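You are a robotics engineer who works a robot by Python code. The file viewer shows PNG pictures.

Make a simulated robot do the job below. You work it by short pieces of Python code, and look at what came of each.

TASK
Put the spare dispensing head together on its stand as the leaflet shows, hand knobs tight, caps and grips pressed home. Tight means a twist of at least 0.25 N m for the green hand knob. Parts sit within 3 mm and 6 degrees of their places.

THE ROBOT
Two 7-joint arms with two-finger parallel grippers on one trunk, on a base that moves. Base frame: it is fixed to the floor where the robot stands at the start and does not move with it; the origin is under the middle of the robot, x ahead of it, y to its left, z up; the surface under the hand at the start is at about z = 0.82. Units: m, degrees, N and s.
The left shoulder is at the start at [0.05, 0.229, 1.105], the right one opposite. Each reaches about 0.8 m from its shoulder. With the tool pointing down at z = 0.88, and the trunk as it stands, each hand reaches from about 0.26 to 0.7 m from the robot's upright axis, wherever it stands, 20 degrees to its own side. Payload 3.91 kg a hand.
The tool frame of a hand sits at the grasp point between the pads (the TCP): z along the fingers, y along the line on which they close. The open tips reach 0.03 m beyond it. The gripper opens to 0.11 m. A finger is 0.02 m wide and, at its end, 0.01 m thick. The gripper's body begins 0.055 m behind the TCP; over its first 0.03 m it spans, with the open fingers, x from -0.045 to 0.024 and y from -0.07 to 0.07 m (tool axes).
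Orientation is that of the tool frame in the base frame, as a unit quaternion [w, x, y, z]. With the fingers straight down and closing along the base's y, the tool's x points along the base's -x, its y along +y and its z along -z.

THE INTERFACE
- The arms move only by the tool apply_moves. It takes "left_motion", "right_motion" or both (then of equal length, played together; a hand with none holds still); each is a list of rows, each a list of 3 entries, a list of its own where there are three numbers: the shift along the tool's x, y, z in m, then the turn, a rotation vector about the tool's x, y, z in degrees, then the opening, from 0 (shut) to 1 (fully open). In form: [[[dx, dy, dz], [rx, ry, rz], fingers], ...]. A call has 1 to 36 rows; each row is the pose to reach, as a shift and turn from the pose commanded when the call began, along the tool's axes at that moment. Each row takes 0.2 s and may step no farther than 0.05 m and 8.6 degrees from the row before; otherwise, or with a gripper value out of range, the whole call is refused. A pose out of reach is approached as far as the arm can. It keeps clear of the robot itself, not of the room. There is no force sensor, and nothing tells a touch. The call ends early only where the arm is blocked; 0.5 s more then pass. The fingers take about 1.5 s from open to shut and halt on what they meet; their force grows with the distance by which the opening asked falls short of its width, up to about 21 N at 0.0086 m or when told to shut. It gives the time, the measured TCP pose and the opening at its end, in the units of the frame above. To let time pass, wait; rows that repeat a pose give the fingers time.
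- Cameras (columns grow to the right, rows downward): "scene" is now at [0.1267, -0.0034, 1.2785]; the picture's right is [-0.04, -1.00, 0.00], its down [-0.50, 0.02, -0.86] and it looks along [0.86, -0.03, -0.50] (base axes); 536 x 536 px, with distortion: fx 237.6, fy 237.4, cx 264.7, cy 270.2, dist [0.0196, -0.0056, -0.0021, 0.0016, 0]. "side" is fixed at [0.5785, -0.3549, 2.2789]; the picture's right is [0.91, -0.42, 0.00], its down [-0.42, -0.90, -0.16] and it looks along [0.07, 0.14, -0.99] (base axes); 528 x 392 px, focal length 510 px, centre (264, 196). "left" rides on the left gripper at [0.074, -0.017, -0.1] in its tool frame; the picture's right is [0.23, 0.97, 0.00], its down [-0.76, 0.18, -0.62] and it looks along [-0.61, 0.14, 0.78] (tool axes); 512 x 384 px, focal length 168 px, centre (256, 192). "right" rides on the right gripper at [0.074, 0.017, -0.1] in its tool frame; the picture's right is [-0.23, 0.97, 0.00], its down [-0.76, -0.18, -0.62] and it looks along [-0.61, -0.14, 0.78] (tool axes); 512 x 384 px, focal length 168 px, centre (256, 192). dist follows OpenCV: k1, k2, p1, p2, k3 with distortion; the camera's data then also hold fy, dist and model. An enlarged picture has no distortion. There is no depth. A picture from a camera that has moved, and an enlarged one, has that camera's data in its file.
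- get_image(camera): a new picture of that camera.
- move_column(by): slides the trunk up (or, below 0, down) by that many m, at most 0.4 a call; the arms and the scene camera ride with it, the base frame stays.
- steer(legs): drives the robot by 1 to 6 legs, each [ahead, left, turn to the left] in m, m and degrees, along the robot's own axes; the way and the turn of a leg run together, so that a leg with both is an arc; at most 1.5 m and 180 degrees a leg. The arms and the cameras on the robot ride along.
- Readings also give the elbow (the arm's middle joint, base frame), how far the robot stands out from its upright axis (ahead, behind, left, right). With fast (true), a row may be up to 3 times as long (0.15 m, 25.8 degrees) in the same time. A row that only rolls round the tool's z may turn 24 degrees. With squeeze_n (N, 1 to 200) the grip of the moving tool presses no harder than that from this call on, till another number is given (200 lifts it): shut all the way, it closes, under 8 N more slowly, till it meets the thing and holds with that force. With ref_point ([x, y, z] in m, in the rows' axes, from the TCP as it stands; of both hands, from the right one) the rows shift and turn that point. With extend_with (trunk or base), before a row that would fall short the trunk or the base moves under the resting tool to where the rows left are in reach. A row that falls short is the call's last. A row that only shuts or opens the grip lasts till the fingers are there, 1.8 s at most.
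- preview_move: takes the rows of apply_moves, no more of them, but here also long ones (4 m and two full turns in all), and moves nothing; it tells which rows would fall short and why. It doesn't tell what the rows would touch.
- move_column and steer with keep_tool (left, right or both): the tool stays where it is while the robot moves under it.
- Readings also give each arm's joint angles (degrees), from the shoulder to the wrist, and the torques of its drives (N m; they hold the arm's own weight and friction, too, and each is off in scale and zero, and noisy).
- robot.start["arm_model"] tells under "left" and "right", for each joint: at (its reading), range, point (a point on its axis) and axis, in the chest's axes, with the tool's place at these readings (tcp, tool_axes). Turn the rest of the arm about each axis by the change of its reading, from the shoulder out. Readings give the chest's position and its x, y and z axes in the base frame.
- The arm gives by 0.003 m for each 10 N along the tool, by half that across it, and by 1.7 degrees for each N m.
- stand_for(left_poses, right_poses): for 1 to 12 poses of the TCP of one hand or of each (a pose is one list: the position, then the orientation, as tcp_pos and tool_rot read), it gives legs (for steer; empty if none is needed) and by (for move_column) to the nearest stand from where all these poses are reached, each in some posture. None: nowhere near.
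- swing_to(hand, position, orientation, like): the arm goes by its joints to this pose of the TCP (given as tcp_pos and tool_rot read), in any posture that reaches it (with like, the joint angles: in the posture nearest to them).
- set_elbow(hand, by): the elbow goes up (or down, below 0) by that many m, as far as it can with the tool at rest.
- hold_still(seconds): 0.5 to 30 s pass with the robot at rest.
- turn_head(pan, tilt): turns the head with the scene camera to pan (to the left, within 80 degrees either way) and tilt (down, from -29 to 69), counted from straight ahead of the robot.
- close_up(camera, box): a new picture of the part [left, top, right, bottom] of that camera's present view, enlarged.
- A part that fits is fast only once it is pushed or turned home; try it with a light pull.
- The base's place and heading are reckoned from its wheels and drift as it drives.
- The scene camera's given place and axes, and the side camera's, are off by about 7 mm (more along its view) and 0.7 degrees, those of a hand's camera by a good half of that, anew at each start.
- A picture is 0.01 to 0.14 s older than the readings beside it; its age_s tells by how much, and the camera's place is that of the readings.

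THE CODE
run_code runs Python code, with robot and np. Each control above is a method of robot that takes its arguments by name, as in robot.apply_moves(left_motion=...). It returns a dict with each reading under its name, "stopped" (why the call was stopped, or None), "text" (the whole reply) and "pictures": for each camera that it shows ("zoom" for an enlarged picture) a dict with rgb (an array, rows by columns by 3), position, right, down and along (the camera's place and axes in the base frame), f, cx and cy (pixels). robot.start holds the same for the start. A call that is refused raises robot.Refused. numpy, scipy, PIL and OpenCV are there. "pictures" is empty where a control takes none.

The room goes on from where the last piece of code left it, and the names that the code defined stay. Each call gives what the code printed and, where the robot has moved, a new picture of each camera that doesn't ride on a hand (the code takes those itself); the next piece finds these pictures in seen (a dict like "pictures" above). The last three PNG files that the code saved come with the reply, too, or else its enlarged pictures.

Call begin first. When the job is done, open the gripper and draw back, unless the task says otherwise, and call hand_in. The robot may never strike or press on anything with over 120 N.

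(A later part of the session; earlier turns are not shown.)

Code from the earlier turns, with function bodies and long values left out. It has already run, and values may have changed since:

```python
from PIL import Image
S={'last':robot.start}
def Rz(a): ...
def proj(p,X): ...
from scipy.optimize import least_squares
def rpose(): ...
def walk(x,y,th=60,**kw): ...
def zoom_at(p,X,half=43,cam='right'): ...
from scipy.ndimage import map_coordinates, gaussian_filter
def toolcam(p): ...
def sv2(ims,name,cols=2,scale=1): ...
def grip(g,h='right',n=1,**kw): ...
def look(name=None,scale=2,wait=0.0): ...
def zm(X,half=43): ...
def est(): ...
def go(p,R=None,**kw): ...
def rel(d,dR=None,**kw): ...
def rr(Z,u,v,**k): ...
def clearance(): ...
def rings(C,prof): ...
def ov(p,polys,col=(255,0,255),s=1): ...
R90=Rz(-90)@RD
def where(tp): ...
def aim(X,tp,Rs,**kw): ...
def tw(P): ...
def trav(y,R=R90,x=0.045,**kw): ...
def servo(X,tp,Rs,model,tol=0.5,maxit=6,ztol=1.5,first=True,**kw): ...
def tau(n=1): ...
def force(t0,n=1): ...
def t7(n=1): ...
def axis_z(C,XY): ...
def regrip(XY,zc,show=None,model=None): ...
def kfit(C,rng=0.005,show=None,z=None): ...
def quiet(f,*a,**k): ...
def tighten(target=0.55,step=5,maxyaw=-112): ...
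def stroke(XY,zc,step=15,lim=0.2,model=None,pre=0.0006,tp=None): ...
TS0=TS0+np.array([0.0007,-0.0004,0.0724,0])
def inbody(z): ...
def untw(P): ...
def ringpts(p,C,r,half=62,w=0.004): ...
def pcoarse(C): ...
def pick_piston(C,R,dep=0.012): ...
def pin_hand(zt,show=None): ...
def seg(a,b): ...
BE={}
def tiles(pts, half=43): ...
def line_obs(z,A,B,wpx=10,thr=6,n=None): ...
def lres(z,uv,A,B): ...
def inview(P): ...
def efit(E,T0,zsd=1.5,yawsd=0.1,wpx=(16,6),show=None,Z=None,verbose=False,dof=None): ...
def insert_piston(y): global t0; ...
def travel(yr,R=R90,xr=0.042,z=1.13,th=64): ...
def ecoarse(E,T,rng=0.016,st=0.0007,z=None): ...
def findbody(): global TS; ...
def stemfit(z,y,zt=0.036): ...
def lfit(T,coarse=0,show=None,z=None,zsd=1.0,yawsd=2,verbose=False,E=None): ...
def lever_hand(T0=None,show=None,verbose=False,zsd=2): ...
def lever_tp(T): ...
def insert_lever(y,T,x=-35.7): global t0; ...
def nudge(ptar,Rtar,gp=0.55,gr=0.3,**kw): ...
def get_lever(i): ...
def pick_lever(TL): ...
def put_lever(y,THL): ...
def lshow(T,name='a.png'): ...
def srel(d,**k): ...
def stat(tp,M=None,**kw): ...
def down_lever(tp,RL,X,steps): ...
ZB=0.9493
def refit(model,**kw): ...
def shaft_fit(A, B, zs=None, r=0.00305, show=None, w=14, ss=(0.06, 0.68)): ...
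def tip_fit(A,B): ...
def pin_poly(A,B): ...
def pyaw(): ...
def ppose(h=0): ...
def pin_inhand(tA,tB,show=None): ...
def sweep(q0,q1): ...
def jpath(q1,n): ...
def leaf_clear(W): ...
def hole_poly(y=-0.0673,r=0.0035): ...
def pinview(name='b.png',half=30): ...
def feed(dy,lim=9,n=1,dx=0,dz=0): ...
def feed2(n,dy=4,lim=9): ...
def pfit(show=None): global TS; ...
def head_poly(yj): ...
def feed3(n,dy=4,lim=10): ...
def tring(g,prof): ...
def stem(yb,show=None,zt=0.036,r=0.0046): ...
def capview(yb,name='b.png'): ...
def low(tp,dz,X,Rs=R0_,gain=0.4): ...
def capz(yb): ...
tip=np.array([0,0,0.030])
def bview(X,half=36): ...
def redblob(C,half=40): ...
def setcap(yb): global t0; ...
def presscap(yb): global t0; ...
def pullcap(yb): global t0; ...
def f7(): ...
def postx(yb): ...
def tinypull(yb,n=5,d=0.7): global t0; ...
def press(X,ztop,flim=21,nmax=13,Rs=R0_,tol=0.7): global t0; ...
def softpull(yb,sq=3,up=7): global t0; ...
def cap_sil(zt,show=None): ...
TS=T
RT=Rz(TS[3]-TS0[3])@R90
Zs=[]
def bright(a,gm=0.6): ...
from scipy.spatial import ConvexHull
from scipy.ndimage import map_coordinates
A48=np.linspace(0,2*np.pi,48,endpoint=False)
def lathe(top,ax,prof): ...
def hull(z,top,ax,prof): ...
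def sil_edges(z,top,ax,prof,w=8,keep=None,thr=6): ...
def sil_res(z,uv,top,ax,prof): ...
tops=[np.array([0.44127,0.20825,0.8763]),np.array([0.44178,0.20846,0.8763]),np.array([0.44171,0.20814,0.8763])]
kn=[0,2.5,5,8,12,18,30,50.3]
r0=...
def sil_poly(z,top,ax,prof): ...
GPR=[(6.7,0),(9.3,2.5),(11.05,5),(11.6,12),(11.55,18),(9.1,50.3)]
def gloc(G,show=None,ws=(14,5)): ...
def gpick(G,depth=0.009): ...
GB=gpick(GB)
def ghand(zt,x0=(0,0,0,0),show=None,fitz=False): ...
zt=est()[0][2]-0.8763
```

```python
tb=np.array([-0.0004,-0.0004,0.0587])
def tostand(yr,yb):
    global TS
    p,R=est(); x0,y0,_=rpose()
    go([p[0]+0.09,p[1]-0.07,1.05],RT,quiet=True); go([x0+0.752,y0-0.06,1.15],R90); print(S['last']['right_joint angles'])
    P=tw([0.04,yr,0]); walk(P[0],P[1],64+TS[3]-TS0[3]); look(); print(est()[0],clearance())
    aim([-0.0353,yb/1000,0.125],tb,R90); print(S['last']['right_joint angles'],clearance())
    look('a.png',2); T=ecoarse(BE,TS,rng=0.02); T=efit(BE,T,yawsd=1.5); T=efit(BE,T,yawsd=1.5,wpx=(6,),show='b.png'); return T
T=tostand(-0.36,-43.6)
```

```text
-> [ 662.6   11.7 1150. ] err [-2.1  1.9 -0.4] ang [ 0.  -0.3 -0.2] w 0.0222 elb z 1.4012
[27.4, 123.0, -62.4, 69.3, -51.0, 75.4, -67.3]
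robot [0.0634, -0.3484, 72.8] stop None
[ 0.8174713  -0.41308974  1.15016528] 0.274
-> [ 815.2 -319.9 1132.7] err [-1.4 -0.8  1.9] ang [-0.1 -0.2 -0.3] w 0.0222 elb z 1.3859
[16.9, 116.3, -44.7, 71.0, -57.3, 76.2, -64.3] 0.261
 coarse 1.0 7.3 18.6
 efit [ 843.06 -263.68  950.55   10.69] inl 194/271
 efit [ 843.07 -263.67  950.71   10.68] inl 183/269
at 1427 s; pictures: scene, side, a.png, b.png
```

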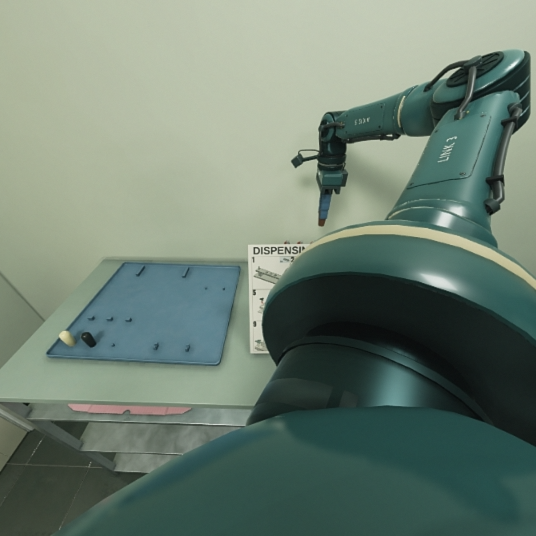

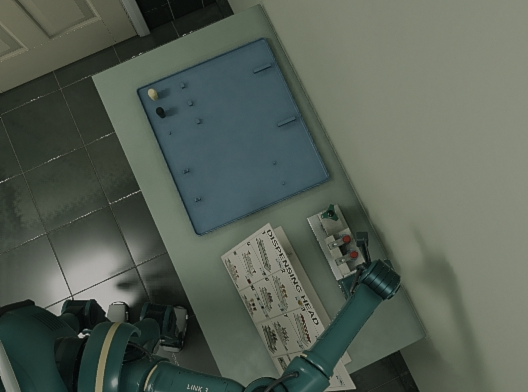

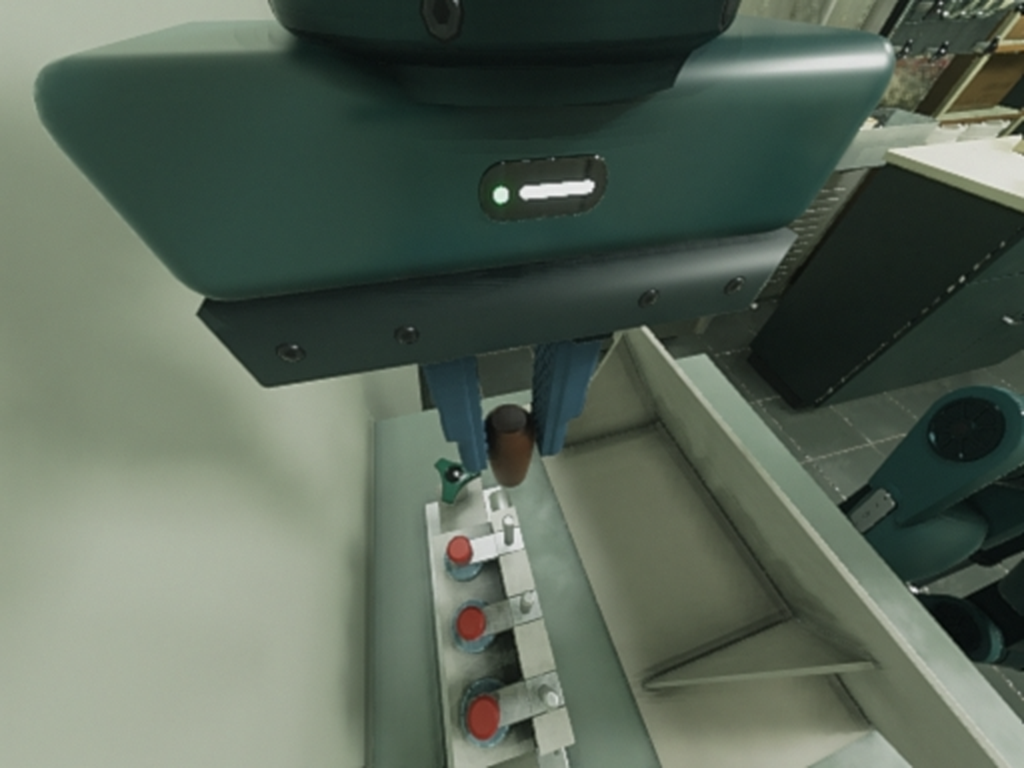

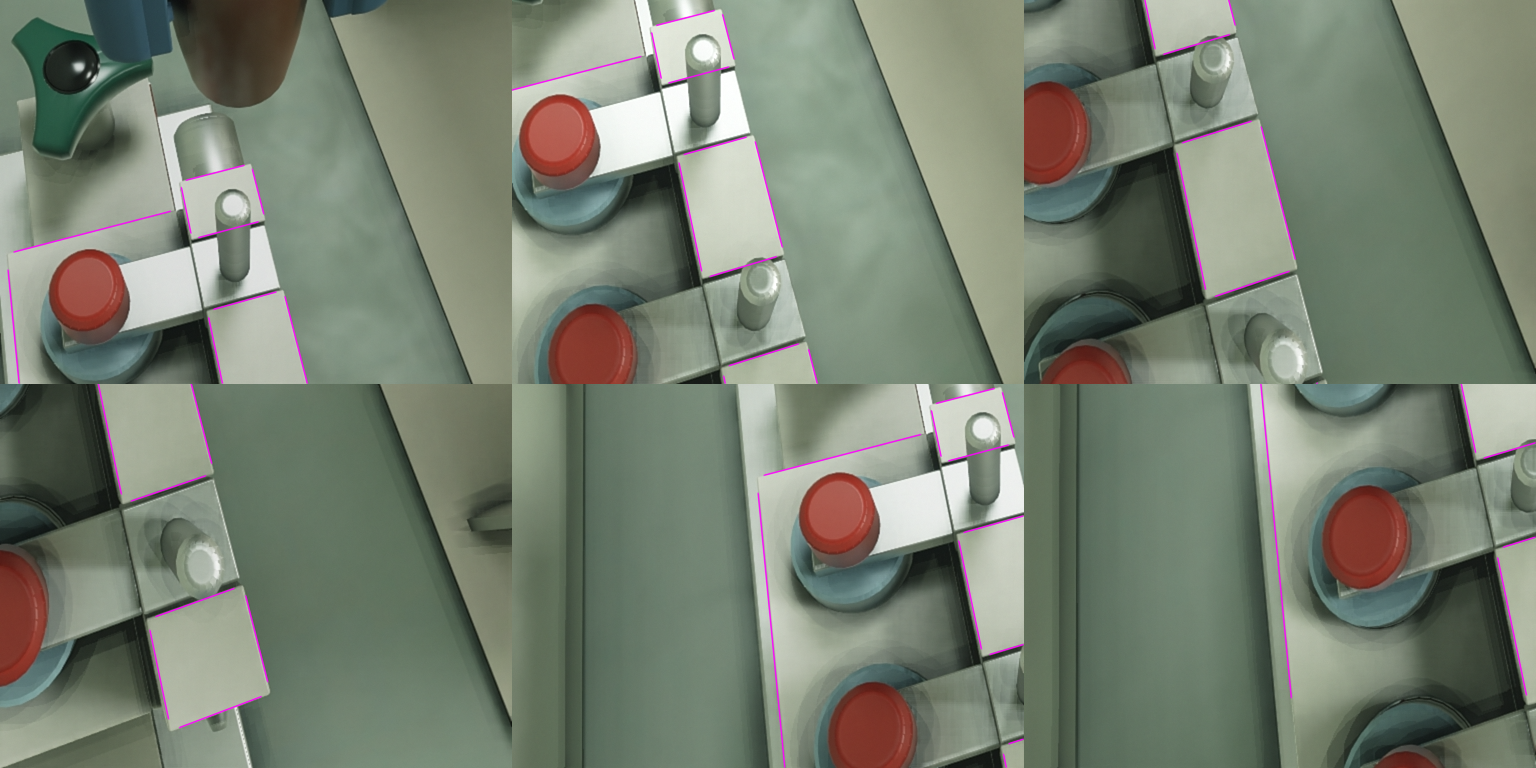

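```python
TS=T
servo([-0.0353,-0.0436,0.100],tb,R90,BE,tol=0.8,maxit=3,yawsd=0.3)
tT,tb2,xg=ghand(zt,show='a.png')
for yb in (-43.6,0,43.6): print(postx(yb))
z=bview([-0.0353,-0.0436,0.07],30); w=where(tb)/1000
Image.fromarray(ov(z,rings([-0.0353,-0.0436,0.0695],[(2.6,0),(4,-2),(4,-48.5)])+rings(w,[(9.1,0)]))).save('b.png')
```

```text
efit [ 842.34 -263.51  949.27   10.68] inl 140/189
  off [ 0.01 -0.36 -0.66] [ 0.04 -0.11  0.15]
 ghand [-0.84 -0.32  0.18 -0.15 -0.  ] bottom [-0.68 -0.45 58.91] 64 68
(array([-35.96, -43.59,   3.92]), 73)
(array([-36.57,   0.11,   3.93]), 78)
(array([-35.68,  44.22,   3.74]), 47)
at 1428 s; pictures: scene, side, a.png, b.png
```

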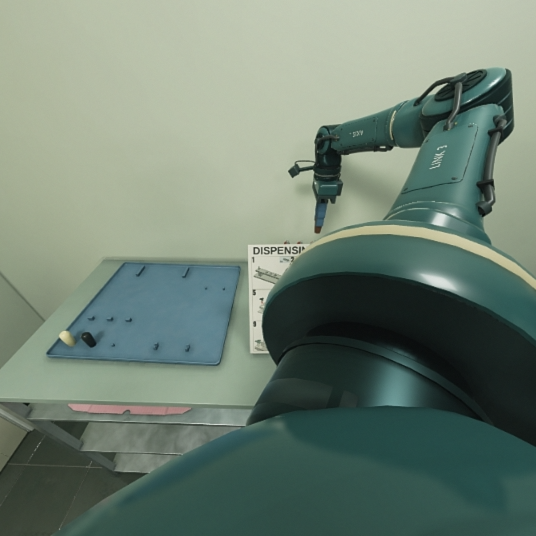

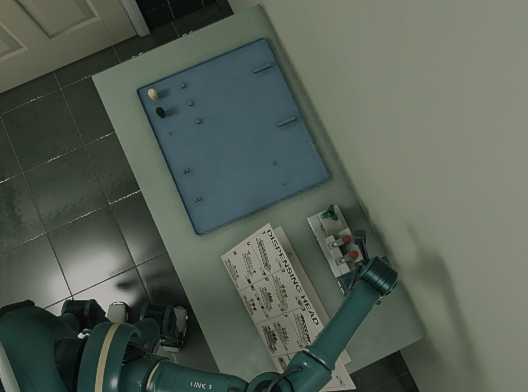

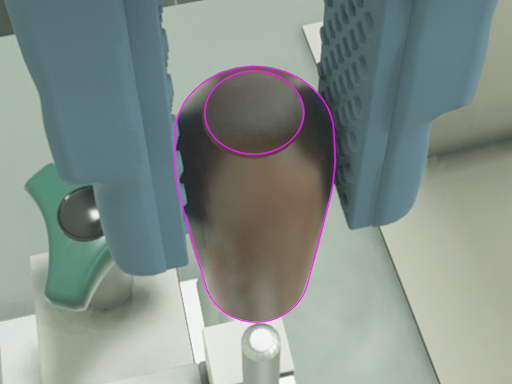

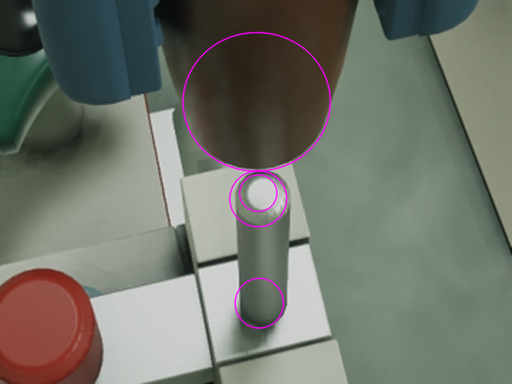

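```python
tb=np.array([-0.0006,-0.00045,0.0589])
def gview(yb,name='b.png'):
    z=bview([-0.0355,yb/1000,0.055],55); p,R=est(); top=where(tb-[0,0,0.0503])/1000
    sv2([bright(np.asarray(z['rgb'])[::-1,::-1],0.8),bright(ov(z,sil_poly(z,top,[0,0,-1],GPR)+rings([-0.0357,yb/1000,0.021],[(4,0)])),0.8)],name,2)
X=(-35.9,-43.6)
servo([X[0]/1000,X[1]/1000,0.074],tb,R90,BE,tol=0.5,maxit=4,yawsd=0.3)
t0=tau(2)
for i in range(7):
    f=low(tb,2,X)
    if f[2]<-5.5: break
ghand(zt); gview(X[1])
```

```text
efit [ 843.9  -263.13  949.32   10.69] inl 183/216
  off [ 1.65  1.08 -0.98] [0.12 0.33 0.14]
 efit [ 842.45 -263.2   949.39   10.71] inl 183/232
  off [-0.63  1.01  0.08] [0.02 0.35 0.08]
 efit [ 843.65 -262.74  949.37   10.63] inl 179/231
  off [-0.7  -0.06 -0.19] [0.19 0.44 0.08]
 efit [ 843.35 -264.    949.44   10.62] inl 180/237
  off [-0.28  0.14  0.43] [ 0.06 -0.12  0.22]
  at [-36.17 -42.53  73.16] F [-0.6  0.7  0.2] 157
  at [-36.   -42.11  70.89] F [ 0.2  0.1 -0.3] 191
  at [-35.93 -42.7   69.24] F [-0.2  0.7 -0.3] 198
  at [-36.02 -43.68  67.48] F [ 1.5  0.5 -0.8] 184
  at [-35.83 -44.49  65.57] F [ 0.2 -0.4 -0.9] 174
  at [-35.34 -44.22  64.28] F [ 1.1 -0.7 -1. ] 182
  at [-35.75 -44.49  60.15] F [ 1.7  0.2 -1.5] 176
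 ghand [-0.87 -0.39  0.27 -0.16 -0.  ] bottom [-0.63 -0.53 58.92] 65 68
at 1436 s; pictures: scene, side, b.png
```

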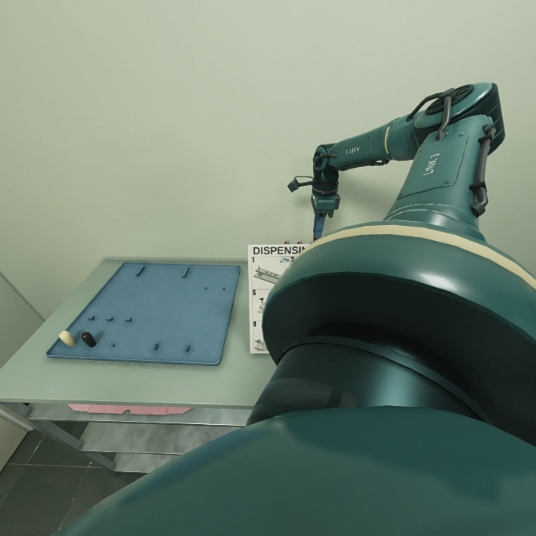

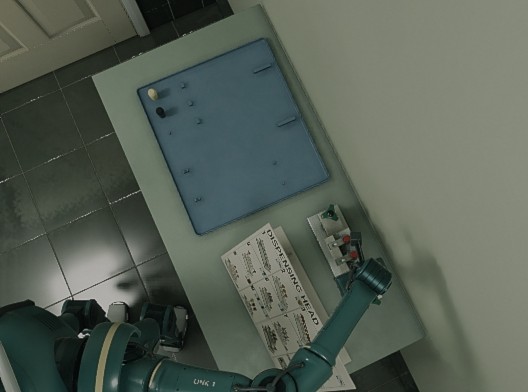

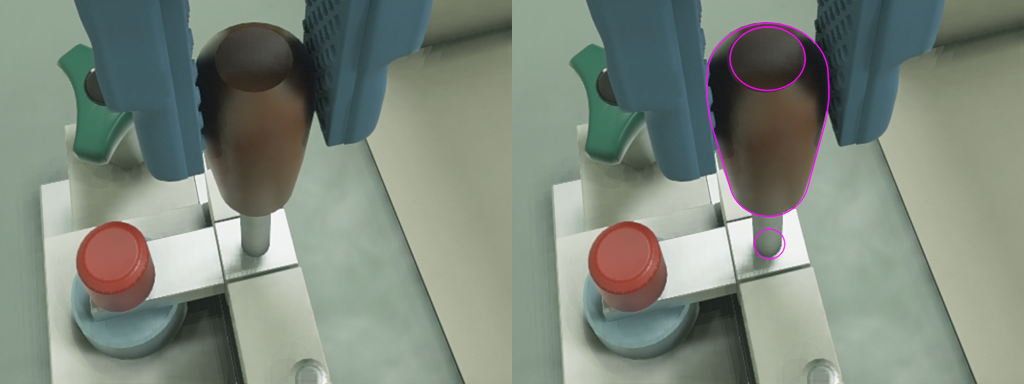

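```python
X=(-35.6,-43.6)
for i in range(20):
    f=low(tb,2.5 if where(tb)[2]>45 else 2,X,gain=0.35)
    if f[2]<-9 or where(tb)[2]<22: break
ghand(zt,fitz=True); gview(X[1]); print(clearance())
```

```text
at [-35.6  -43.66  57.97] F [ 0.8  0.8 -0.6] 181
  at [-35.55 -43.55  56.36] F [ 1.9  0.1 -1.6] 189
  at [-35.21 -43.49  55.99] F [-3.8 -2.  -1.6] 190
  at [-35.36 -43.43  55.68] F [-7.6 -1.7 -4.2] 188
  at [-35.47 -43.3   55.69] F [-7.3 -4.3 -6.9] 193
  at [-35.48 -43.42  55.65] F [ -7.   -4.9 -12. ] 186
 ghand [ 0.64 -0.02 -0.91 -0.33 -1.81] bottom [-0.15 -0.31 57.1 ] 66 68
0.204
at 1440 s; pictures: scene, side, b.png
```

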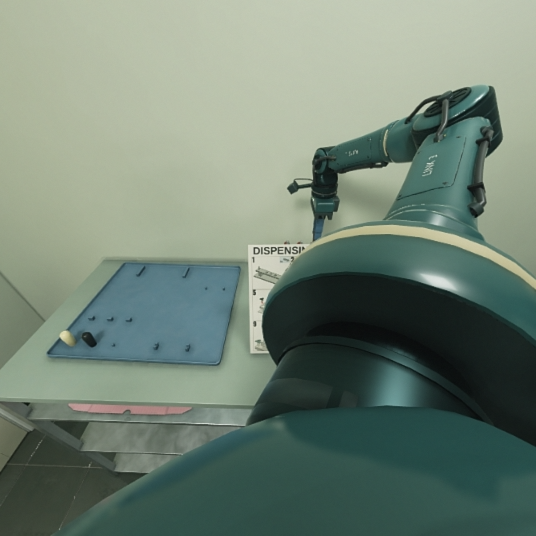

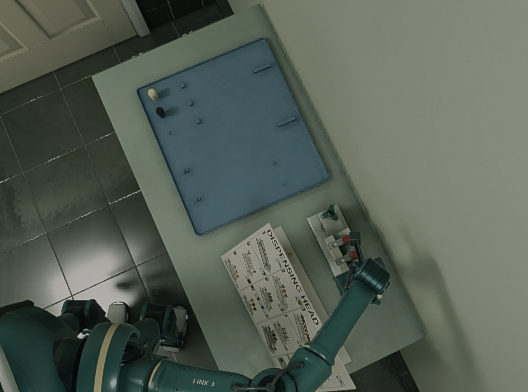

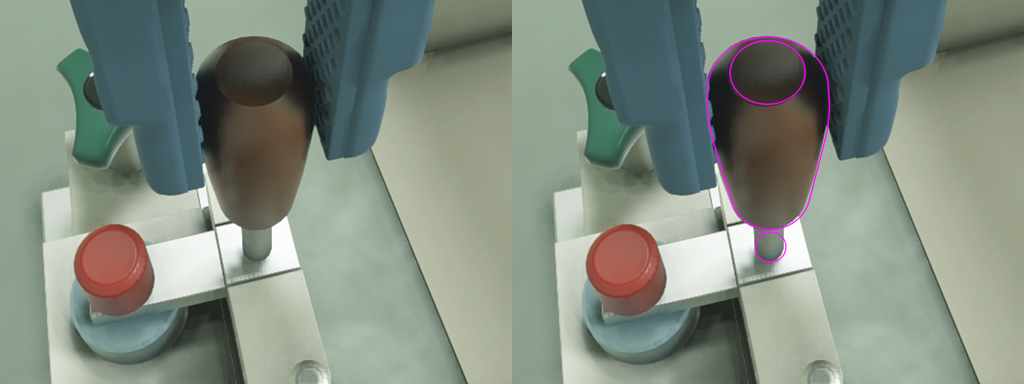

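```python
def gpose(yb,z0=106.0,show=None,infingers=False):
    z=bview([-0.0355,yb/1000,0.085],48); x=np.array([-35.6,yb,z0,0.])
    P_=lambda x:(x[:3]/1000,[np.radians(x[3]),0,-1.])
    keep=(lambda P,d: not(abs(P[0]+0.0356)>0.0075 and d<31)) if infingers else None
    for w in (14,5):
        uv=sil_edges(z,*P_(x),GPR,w=w,keep=keep)
        s=least_squares(lambda x:np.r_[sil_res(z,uv,*P_(x),GPR),(x[1]-yb)*20],x,loss='cauchy',f_scale=1.5); x=s.x
    print(' grip top',x.round(2),(np.abs(s.fun)<1.5).sum(),len(uv))
    return bright(ov(z,sil_poly(z,[-0.0356,yb/1000,0.106],[0,0,-1],GPR)),0.8)
def softpullg(yb,sq=3,up=7):
    global t0
    quiet(servo,[-0.0355,yb/1000,0.087],tip,R90,BE,tol=0.6,maxit=4,yawsd=0.3)
    grip(0.0,n=2,squeeze_n=sq); quiet(refit,BE,yawsd=0.3); t0=tau(1); w0=where(tip); print(w0.round(2))
    Z=[gpose(yb,infingers=True)]
    srel([0,0,up],step=0.0007); quiet(refit,BE,yawsd=0.3); print((where(tip)-w0).round(2),force(t0))
    Z.append(gpose(yb,infingers=True))
    grip(0.32,squeeze_n=200); srel([0,0,25],step=0.01); quiet(refit,BE,yawsd=0.3)
    Z.append(gpose(yb)); return Z
srel([0,0,7],step=0.002); grip(0.32); srel([0,0,30],step=0.01); quiet(refit,BE,yawsd=0.3); print(where(tip)); I0=gpose(-43.6)
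press((-35.4,-43.6),106,flim=20,Rs=R90); grip(0.32); quiet(refit,BE,yawsd=0.3); I1=gpose(-43.6)
Z=softpullg(-43.6); sv2([I0,I1]+Z,'b.png',3)
```

```text
width 0.0353 None
[-37.57203432 -41.74406761 110.98690321]
 grip top [-3.6190e+01 -4.3590e+01  1.0593e+02  3.0000e-02] 92 92
width 0.0 None
press (-35.4, -43.6) [(107.4, -0.6), (105.3, 0.9), (105.2, -3.7), (105.1, -7.1), (104.8, -4.8), (104.8, -7.7), (104.8, -10.9), (105.6, -9.3), (105.9, -15.8), (105.3, -16.8), (105.4, -16.7), (105.1, -19.4), (105.1, -20.8)] [-35.  -44.1 105.1]
width 0.0351 None
 grip top [-3.6320e+01 -4.3330e+01  1.0586e+02 -2.0000e-02] 89 90
width 0.0236 None
[-34.75 -44.15  86.58]
 grip top [-35.09 -43.14 106.54   0.19] 63 65
[0.18 0.31 6.16] [1.9 1.4 3.8]
 grip top [-34.66 -43.18 107.99  -1.02] 61 63
width 0.0356 None
 grip top [-3.5560e+01 -4.3550e+01  1.0575e+02 -8.0000e-02] 85 88
at 1464 s; pictures: scene, side, b.png
```

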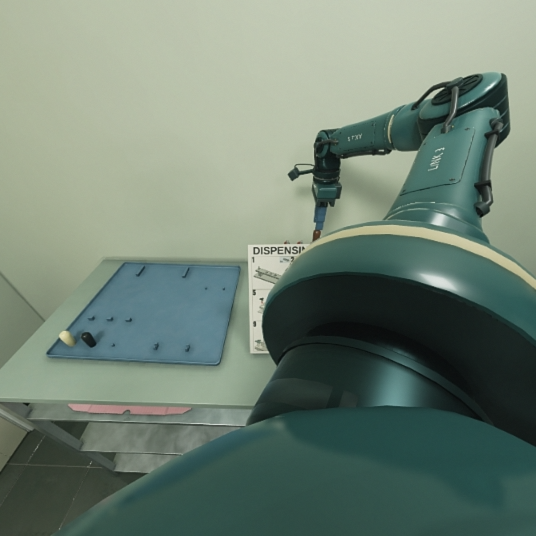

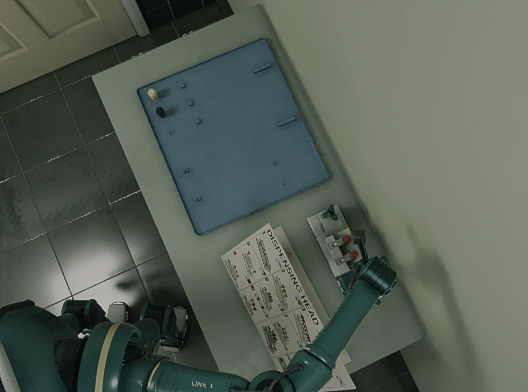

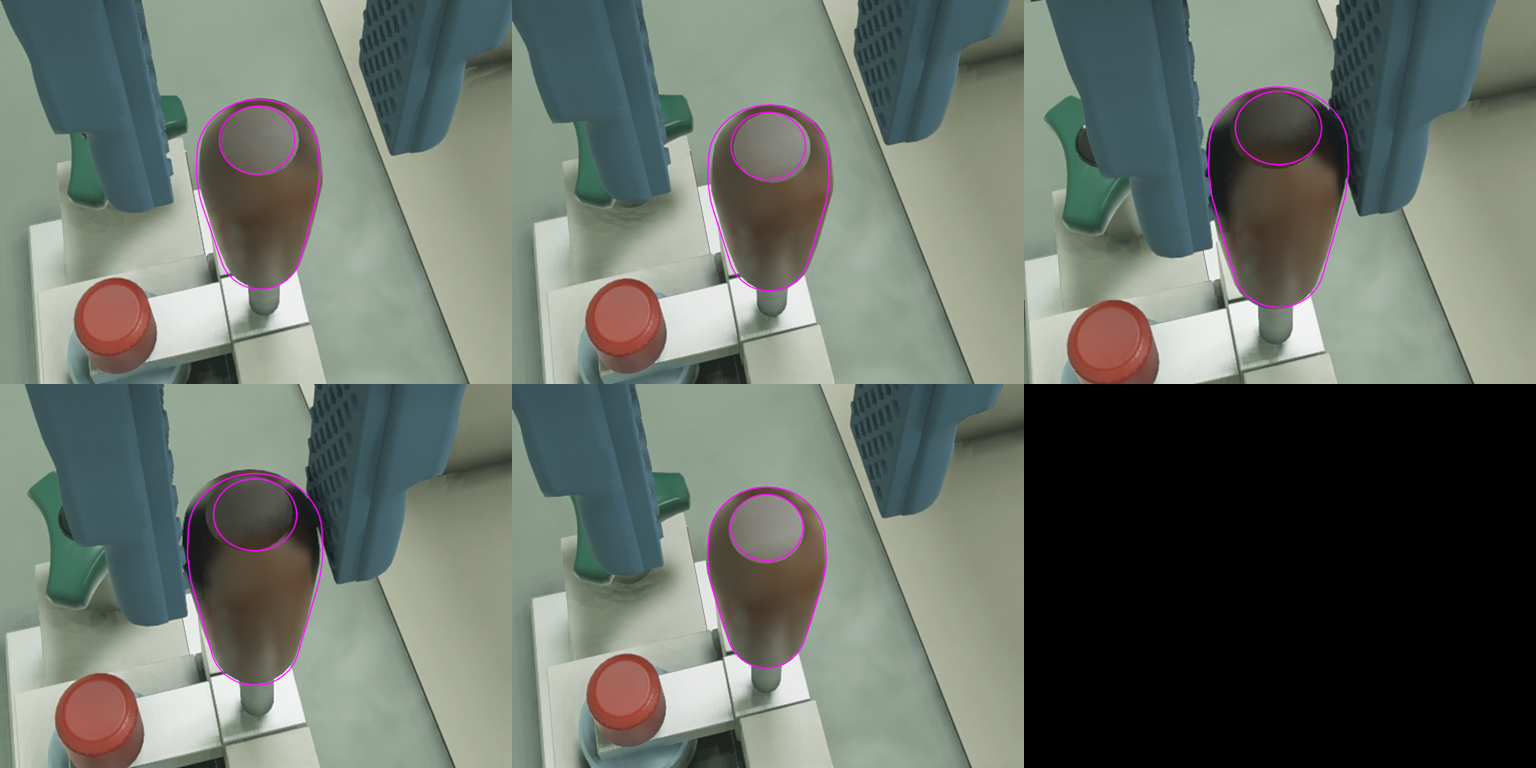

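```python
def totray(yr,Gorig):
    global RT
    srel([0,0,40],step=0.015)
    trav(yr,R90,x=-0.05)
    grip(0.4)
    RT=Rz(TS[3]-TS0[3])@R90
    G=tw(Gorig); print(G,est()[0])
    go([G[0]+0.10,G[1]-0.06,1.07],RT,quiet=True)
    go([G[0],G[1]+0.01,0.98],RT); print(clearance(),S['last']['right_joint angles'])
    look('a.png',2); z=zm(G-[0,0,0.025],45); Image.fromarray(bright(ov(z,sil_poly(z,G,[0,0,-1],GPR))).astype('uint8')).save('b.png')
    return G,z
GK,z=totray(0.14,[0.497,0.205,0.8763])
```

```text
robot [-0.104, 0.1194, 74.3] stop None
width 0.0435 None
[0.42805386 0.26881975 0.8763    ] [0.65831653 0.06972706 1.12780175]
-> [428.1 278.8 980. ] err [-0.2  2.  -0.2] ang [-0.2 -0.  -0.1] w 0.0435 elb z 1.3473
0.398 [0.0, 108.2, -32.7, 115.3, -85.5, 53.4, -7.3]
at 1473 s; pictures: scene, side, a.png, b.png
```

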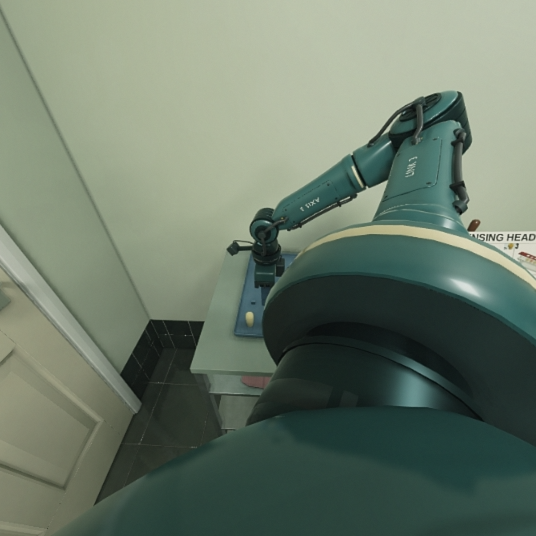

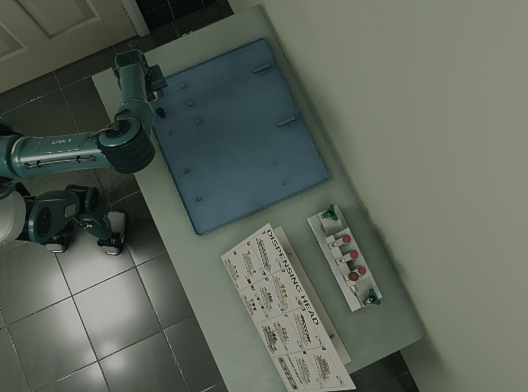

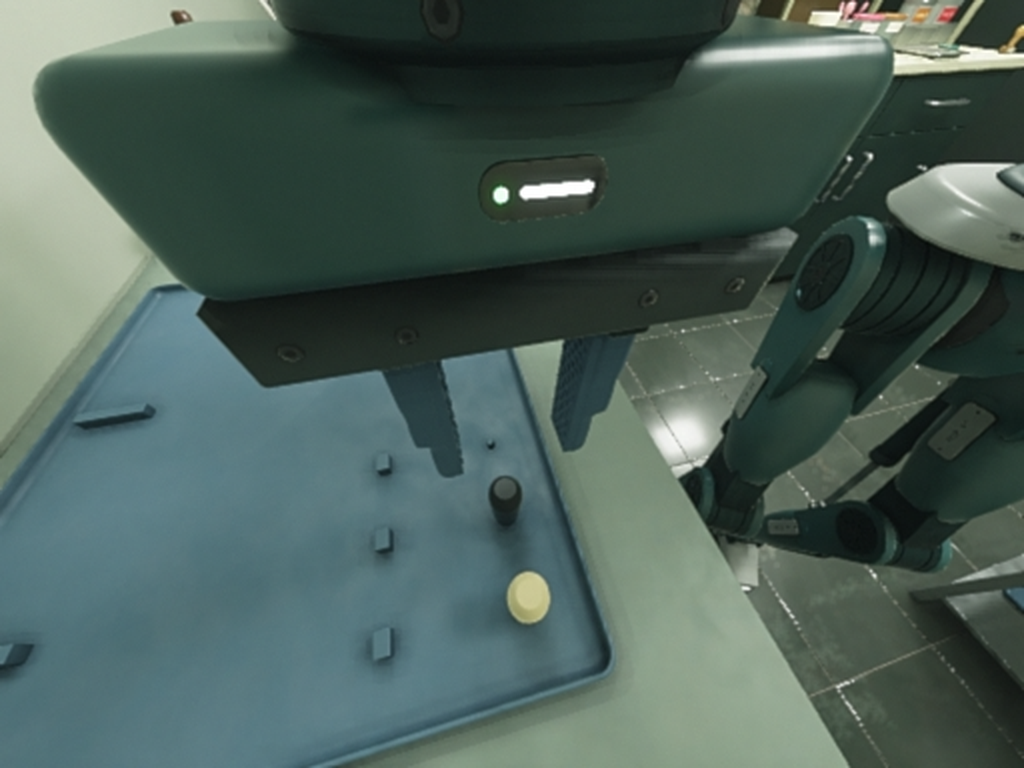

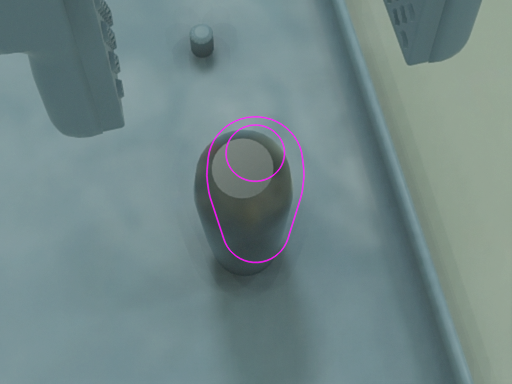

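```python
o,d=rr([z],242.5,168,s=1); GK=o+d*(0.8763-o[2])/d[2]; print(GK)
GK=gpick(GK); zt=est()[0][2]-0.8763; print(zt); ghand(zt,show='a.png')
```

```text
[0.43115425 0.27226678 0.8763    ]
 gloc [432.39 271.58 876.3 ] 66 72
 gloc [430.37 272.28 876.3 ] 95 114
 gloc [431.09 273.48 876.3 ] 107 128
  resid [ 1.22 -0.58  0.14]
 gloc [431.23 273.51 876.3 ] 109 129
  resid [ 1.36 -0.54  0.14]
 gloc [431.79 272.84 876.3 ] 107 128
  resid [ 0.44 -0.45  1.59]
0.010587802997861329
 ghand [ 0.88 -0.17 -0.77 -0.25  0.  ] bottom [ 0.2  -0.39 60.89] 49 57
at 1477 s; pictures: scene, side, b.png, a.png
```

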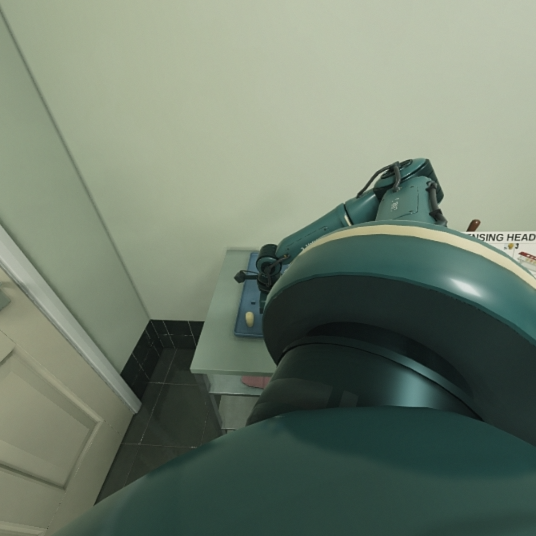

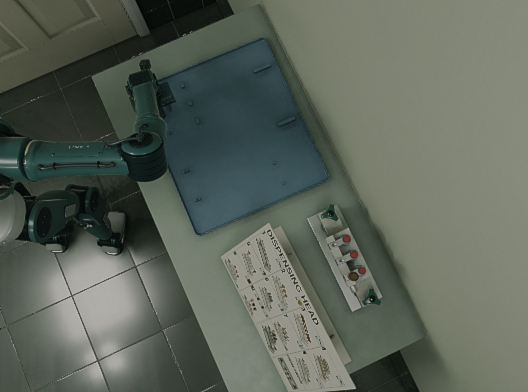

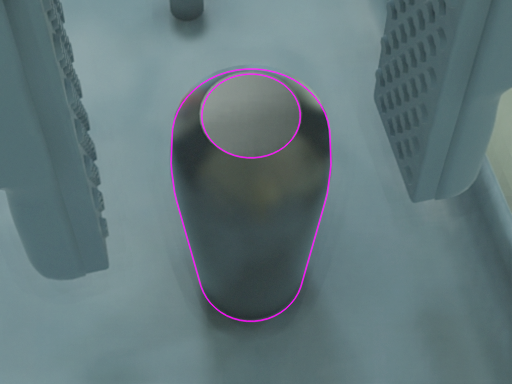

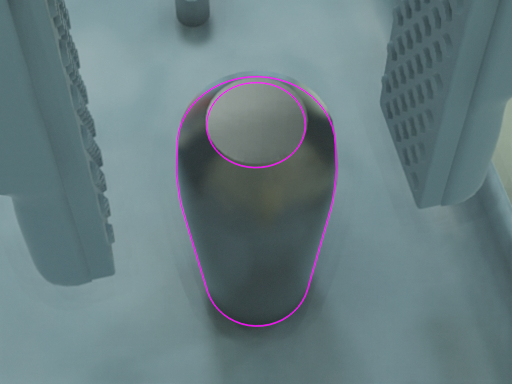

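```python
zt=0.0099
grip(0.0); look(); ghand(zt)
rel([0,0,0.02],step=0.005,quiet=True); rel([0,0,0.05],step=0.015,quiet=True); look(); tT,tb,xg=ghand(zt); print(S['last']['right_gripper_width'])
assert 0.021<S['last']['right_gripper_width']<0.024
def tostand(yr,yb):
    global TS
    p,R=est(); x0,y0,_=rpose()
    go([p[0]+0.09,p[1]-0.07,1.05],RT,quiet=True); go([x0+0.752,y0-0.06,1.16],R90); print(S['last']['right_joint angles'])
    P=tw([0.04,yr,0]); walk(P[0],P[1],64+TS[3]-TS0[3]); look(); print(est()[0],clearance())
    aim([-0.0353,yb/1000,0.14],tb,R90); print(S['last']['right_joint angles'],clearance())
    look('a.png',2); T=ecoarse(BE,TS,rng=0.02); T=efit(BE,T,yawsd=1.5); T=efit(BE,T,yawsd=1.5,wpx=(6,),show='b.png'); return T
T=tostand(-0.32,0.0)
```

```text
width 0.0218 None
 ghand [ 1.43  0.16 -1.36 -0.6   0.  ] bottom [ 0.23 -0.36 60.19] 49 56
 ghand [ 1.57  0.11 -1.57 -0.51  0.  ] bottom [ 0.19 -0.34 60.18] 60 62
0.0219
-> [ 647.9   59.6 1160. ] err [-0.3 -1.3 -0.1] ang [0.  0.  0.2] w 0.0219 elb z 1.41
[26.5, 124.6, -63.9, 67.8, -48.4, 76.2, -69.8]
robot [0.0582, -0.342, 72.9] stop None
[ 0.8084377  -0.4191076   1.15960889] 0.282
-> [ 809.9 -270.6 1149.6] err [ 2.3 -0.2  0.7] ang [ 0.1 -0.1 -0. ] w 0.0219 elb z 1.3825
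[3.7, 114.6, -29.6, 65.1, -56.5, 79.4, -63.1] 0.273
 coarse 1.7 3.1 19.2
 efit [ 846.22 -260.27  951.75   11.27] inl 160/249
 efit [ 846.19 -260.14  952.18   11.28] inl 166/252
at 1488 s; pictures: scene, side, a.png, b.png
```

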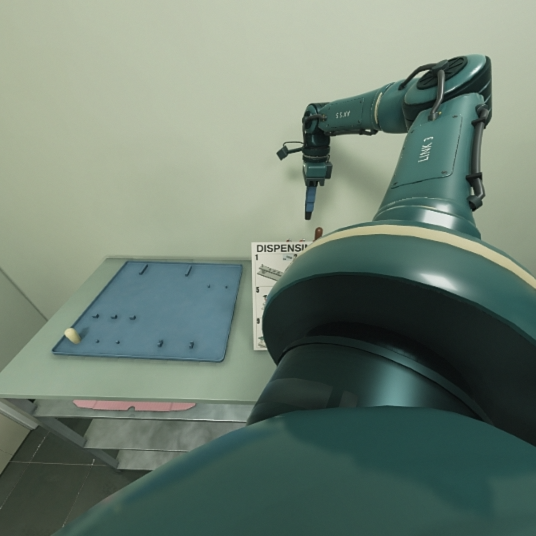

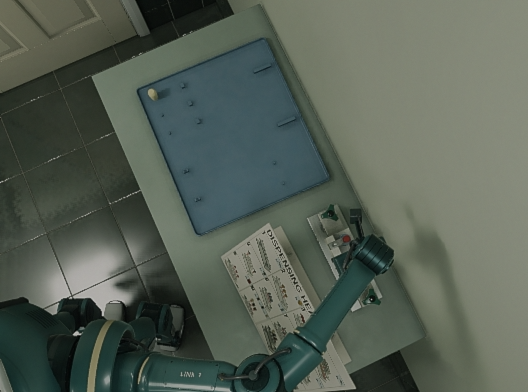

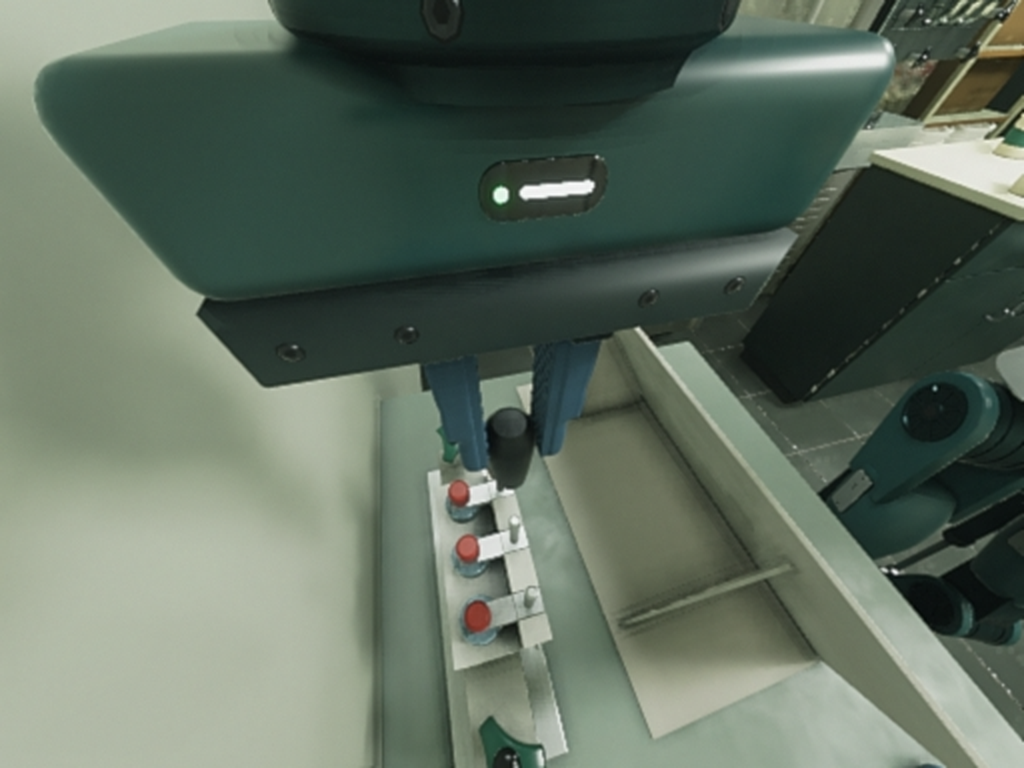

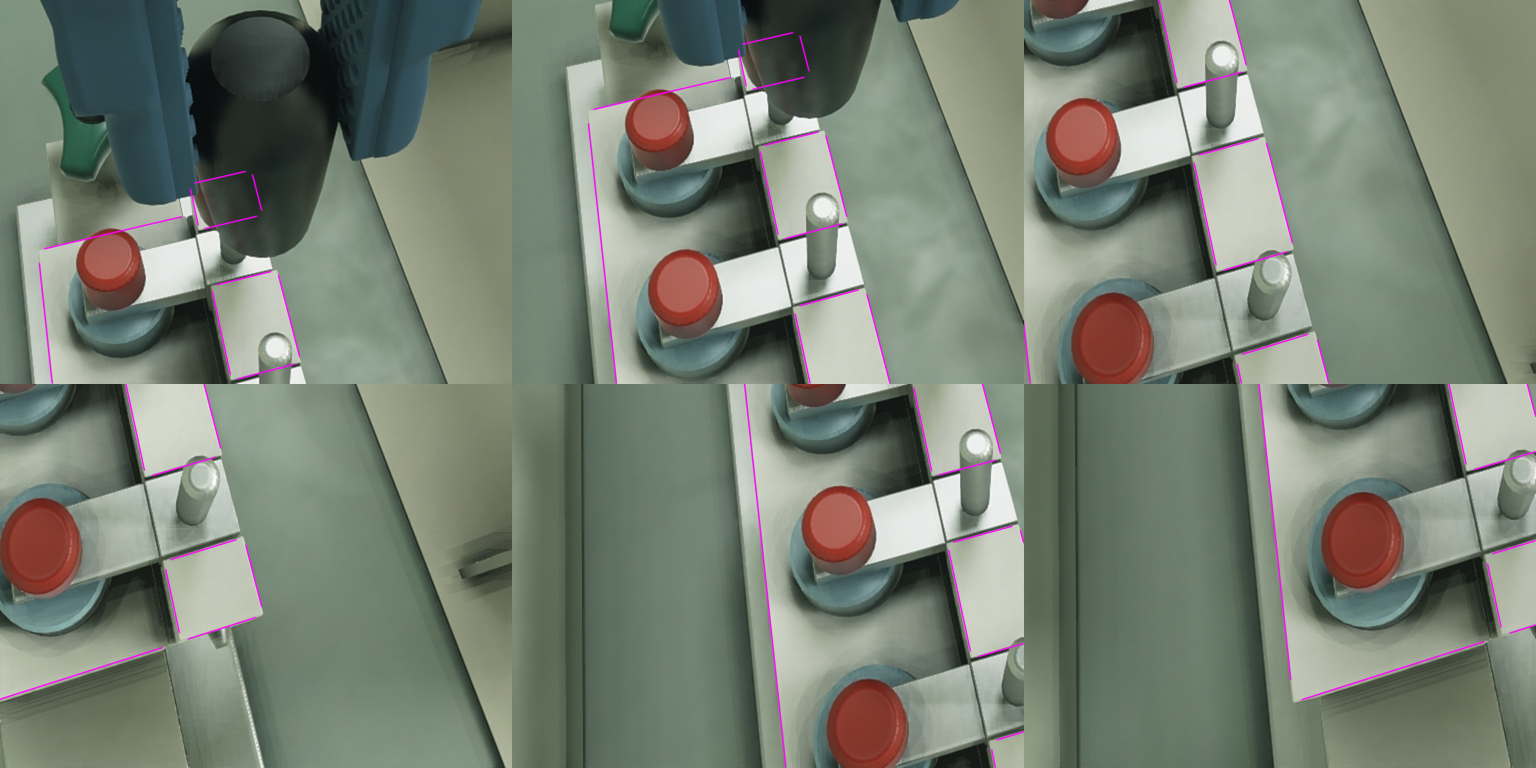

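```python
TS=T
def setgrip(yb):
    global tb,t0
    servo([-0.0356,yb/1000,0.103],tb,R90,BE,tol=0.8,maxit=3,yawsd=0.3)
    tT,tb,xg=ghand(zt,show='a.png'); g,n=postx(yb); print(g,n)
    assert n>50 and abs(g[0]+35.6)<1.5 and abs(g[1]-yb)<1.2
    X=(g[0],g[1])
    servo([X[0]/1000,X[1]/1000,0.074],tb,R90,BE,tol=0.5,maxit=4,yawsd=0.3)
    t0=tau(2)
    for i in range(16):
        zc=where(tb)[2]
        f=low(tb,2,X if zc>64 else (-35.6,X[1]))
        if f[2]<(-5.5 if where(tb)[2]>58.5 else -9): break
    ghand(zt); gview(X[1])
setgrip(0.0)
```

```text
efit [ 844.66 -259.32  949.36   11.35] inl 118/192
  off [0.76 1.62 2.53] [ 0.13 -0.18  0.16]
 efit [ 845.9  -258.62  949.42   11.92] inl 74/165
  off [-1.83  0.56  1.23] [ 0.17 -0.1  -0.39]
 efit [ 846.33 -258.67  949.37   12.19] inl 67/187
  off [-1.94 -0.4   1.57] [ 0.1  -0.14 -0.73]
 ghand [ 0.13 -0.3  -0.01 -0.04 -0.  ] bottom [ 0.11 -0.33 60.2 ] 66 69
[-37.48  -0.25   3.95] 74
Traceback (most recent call last):
  File "code193", line 15, in <module>
    setgrip(0.0)
    ~~~~~~~^^^^^
  File "code193", line 6, in setgrip
    assert n>50 and abs(g[0]+35.6)<1.5 and abs(g[1]-yb)<1.2
           ^^^^^^^^^^^^^^^^^^^^^^^^^^^^^^^^^^^^^^^^^^^^^^^^
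AssertionError
at 1490 s; pictures: scene, side, a.png
```

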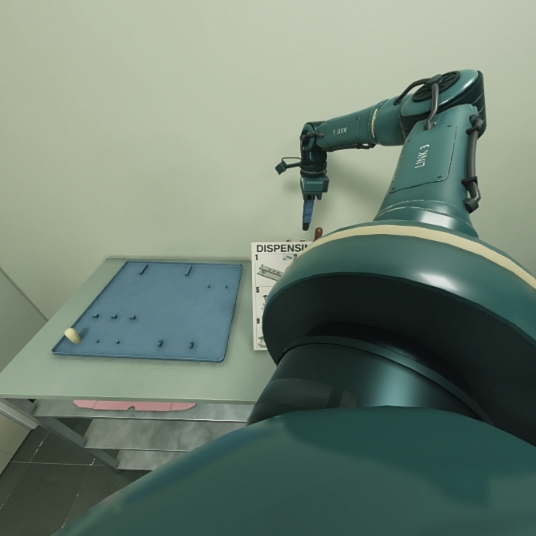

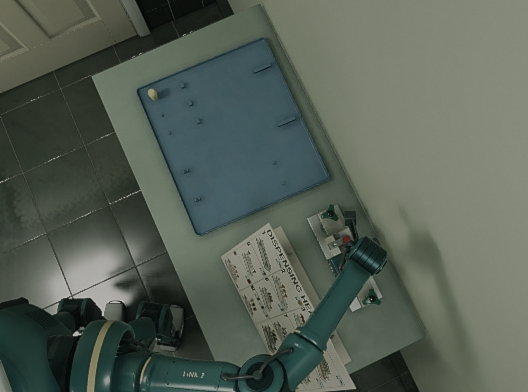

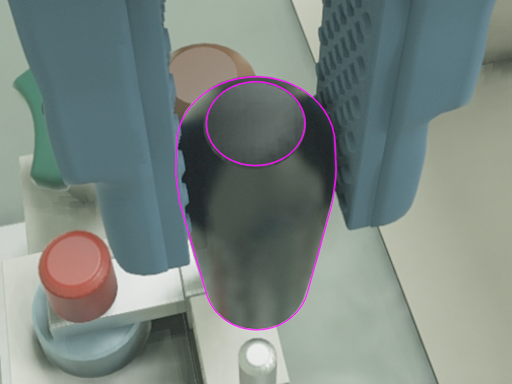

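```python
BE_all=dict(BE)
BM={k:v for k,v in BE_all.items() if k not in('f0','r0','a0','b0','a1','sr')}
T=TS.copy(); T[3]=11.3; T[2]=ZB; look()
T=ecoarse(BM,T,rng=0.005,st=0.0003); T=efit(BM,T,zsd=0.25,yawsd=0.3,wpx=(8,5),verbose=True,show='b.png')
TS=T; print(where(tb),postx(0.0),postx(43.6))
```

```text
coarse 0.1 0.1 20.8
 efit [ 847.02 -258.03  949.39   11.14] inl 103/166
{'f1': (0.2, 8), 'r1': (-0.4, 13), 'b1': (1.4, 5), 'r2': (-0.3, 18), 'b2': (1.6, 4), 'r3': (-0.5, 11), 'b3': (2.8, 10), 'k0': (-0.2, 23), 'k1': (1.6, 25), 'k2': (1.7, 25), 'sl': (-0.4, 24)}
[-38.31498419  -1.66464253 104.53175814] (array([-38.27,  -1.43,   3.95]), 77) (array([-37.97,  42.37,   3.96]), 78)
at 1490 s; pictures: b.png
```

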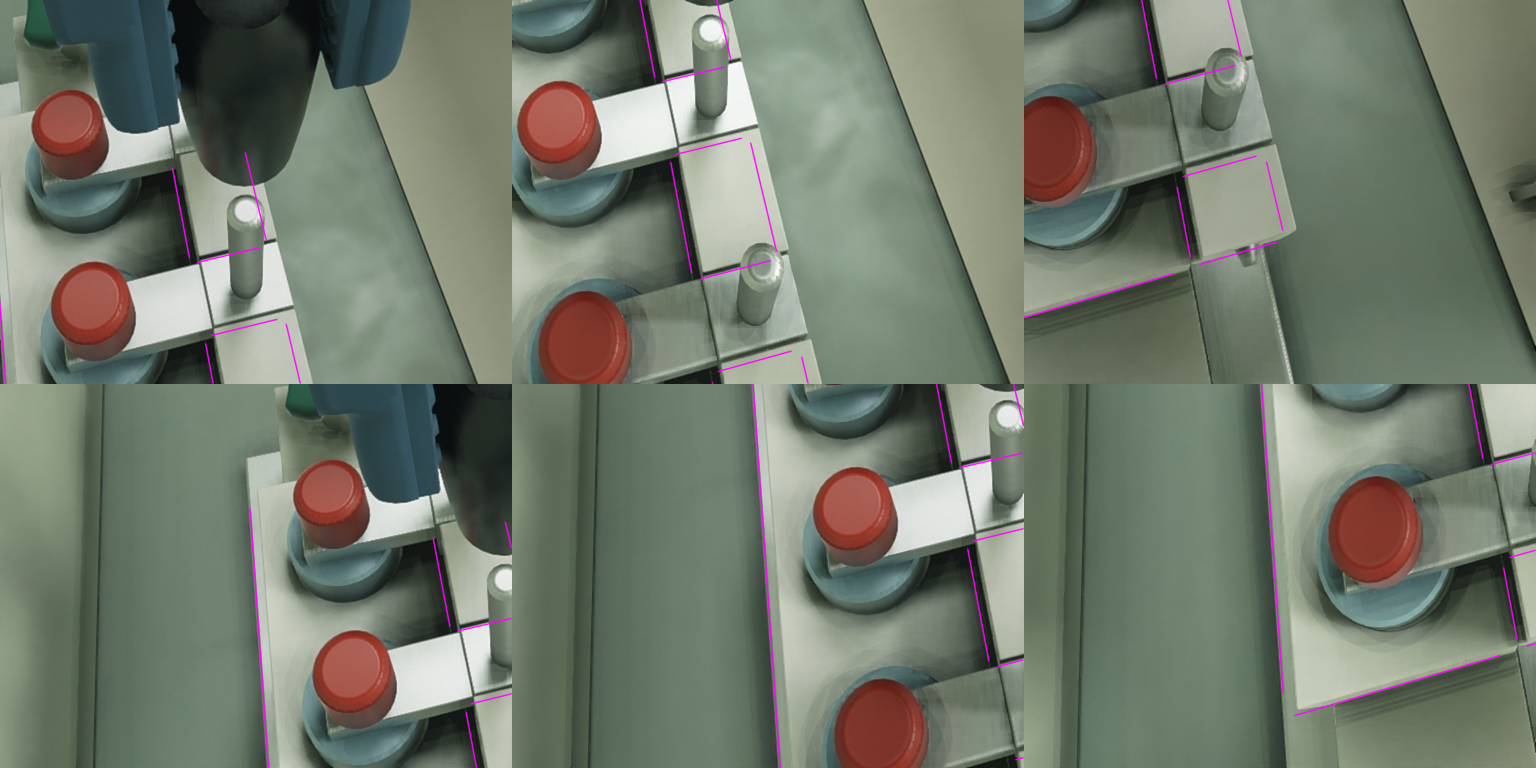

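```python
BM={k:v for k,v in BE_all.items() if k in('f1','f2','f3','b1','a2','b2','a3','b3','sl')}
T=TS.copy(); T[:3]+=Rz(T[3])@np.array([-0.0025,-0.0012,0]); T[3]=11.25
T=efit(BM,T,zsd=0.25,yawsd=0.15,wpx=(8,5),verbose=True,show='b.png')
TS=T; print(where(tb),postx(0.0),postx(43.6))
```

```text
efit [ 844.52 -259.51  949.4    11.28] inl 79/94
{'f1': (-0.3, 11), 'b1': (-2.8, 6), 'f2': (-0.1, 18), 'a2': (1.3, 3), 'b2': (0.3, 8), 'f3': (0.2, 11), 'a3': (1.0, 12), 'b3': (-1.0, 8), 'sl': (-0.6, 17)}
[-35.57878088  -0.60124264 104.51517097] (array([-35.53,  -0.36,   3.95]), 74) (array([-35.12,  43.44,   3.96]), 72)
at 1490 s; pictures: b.png
```

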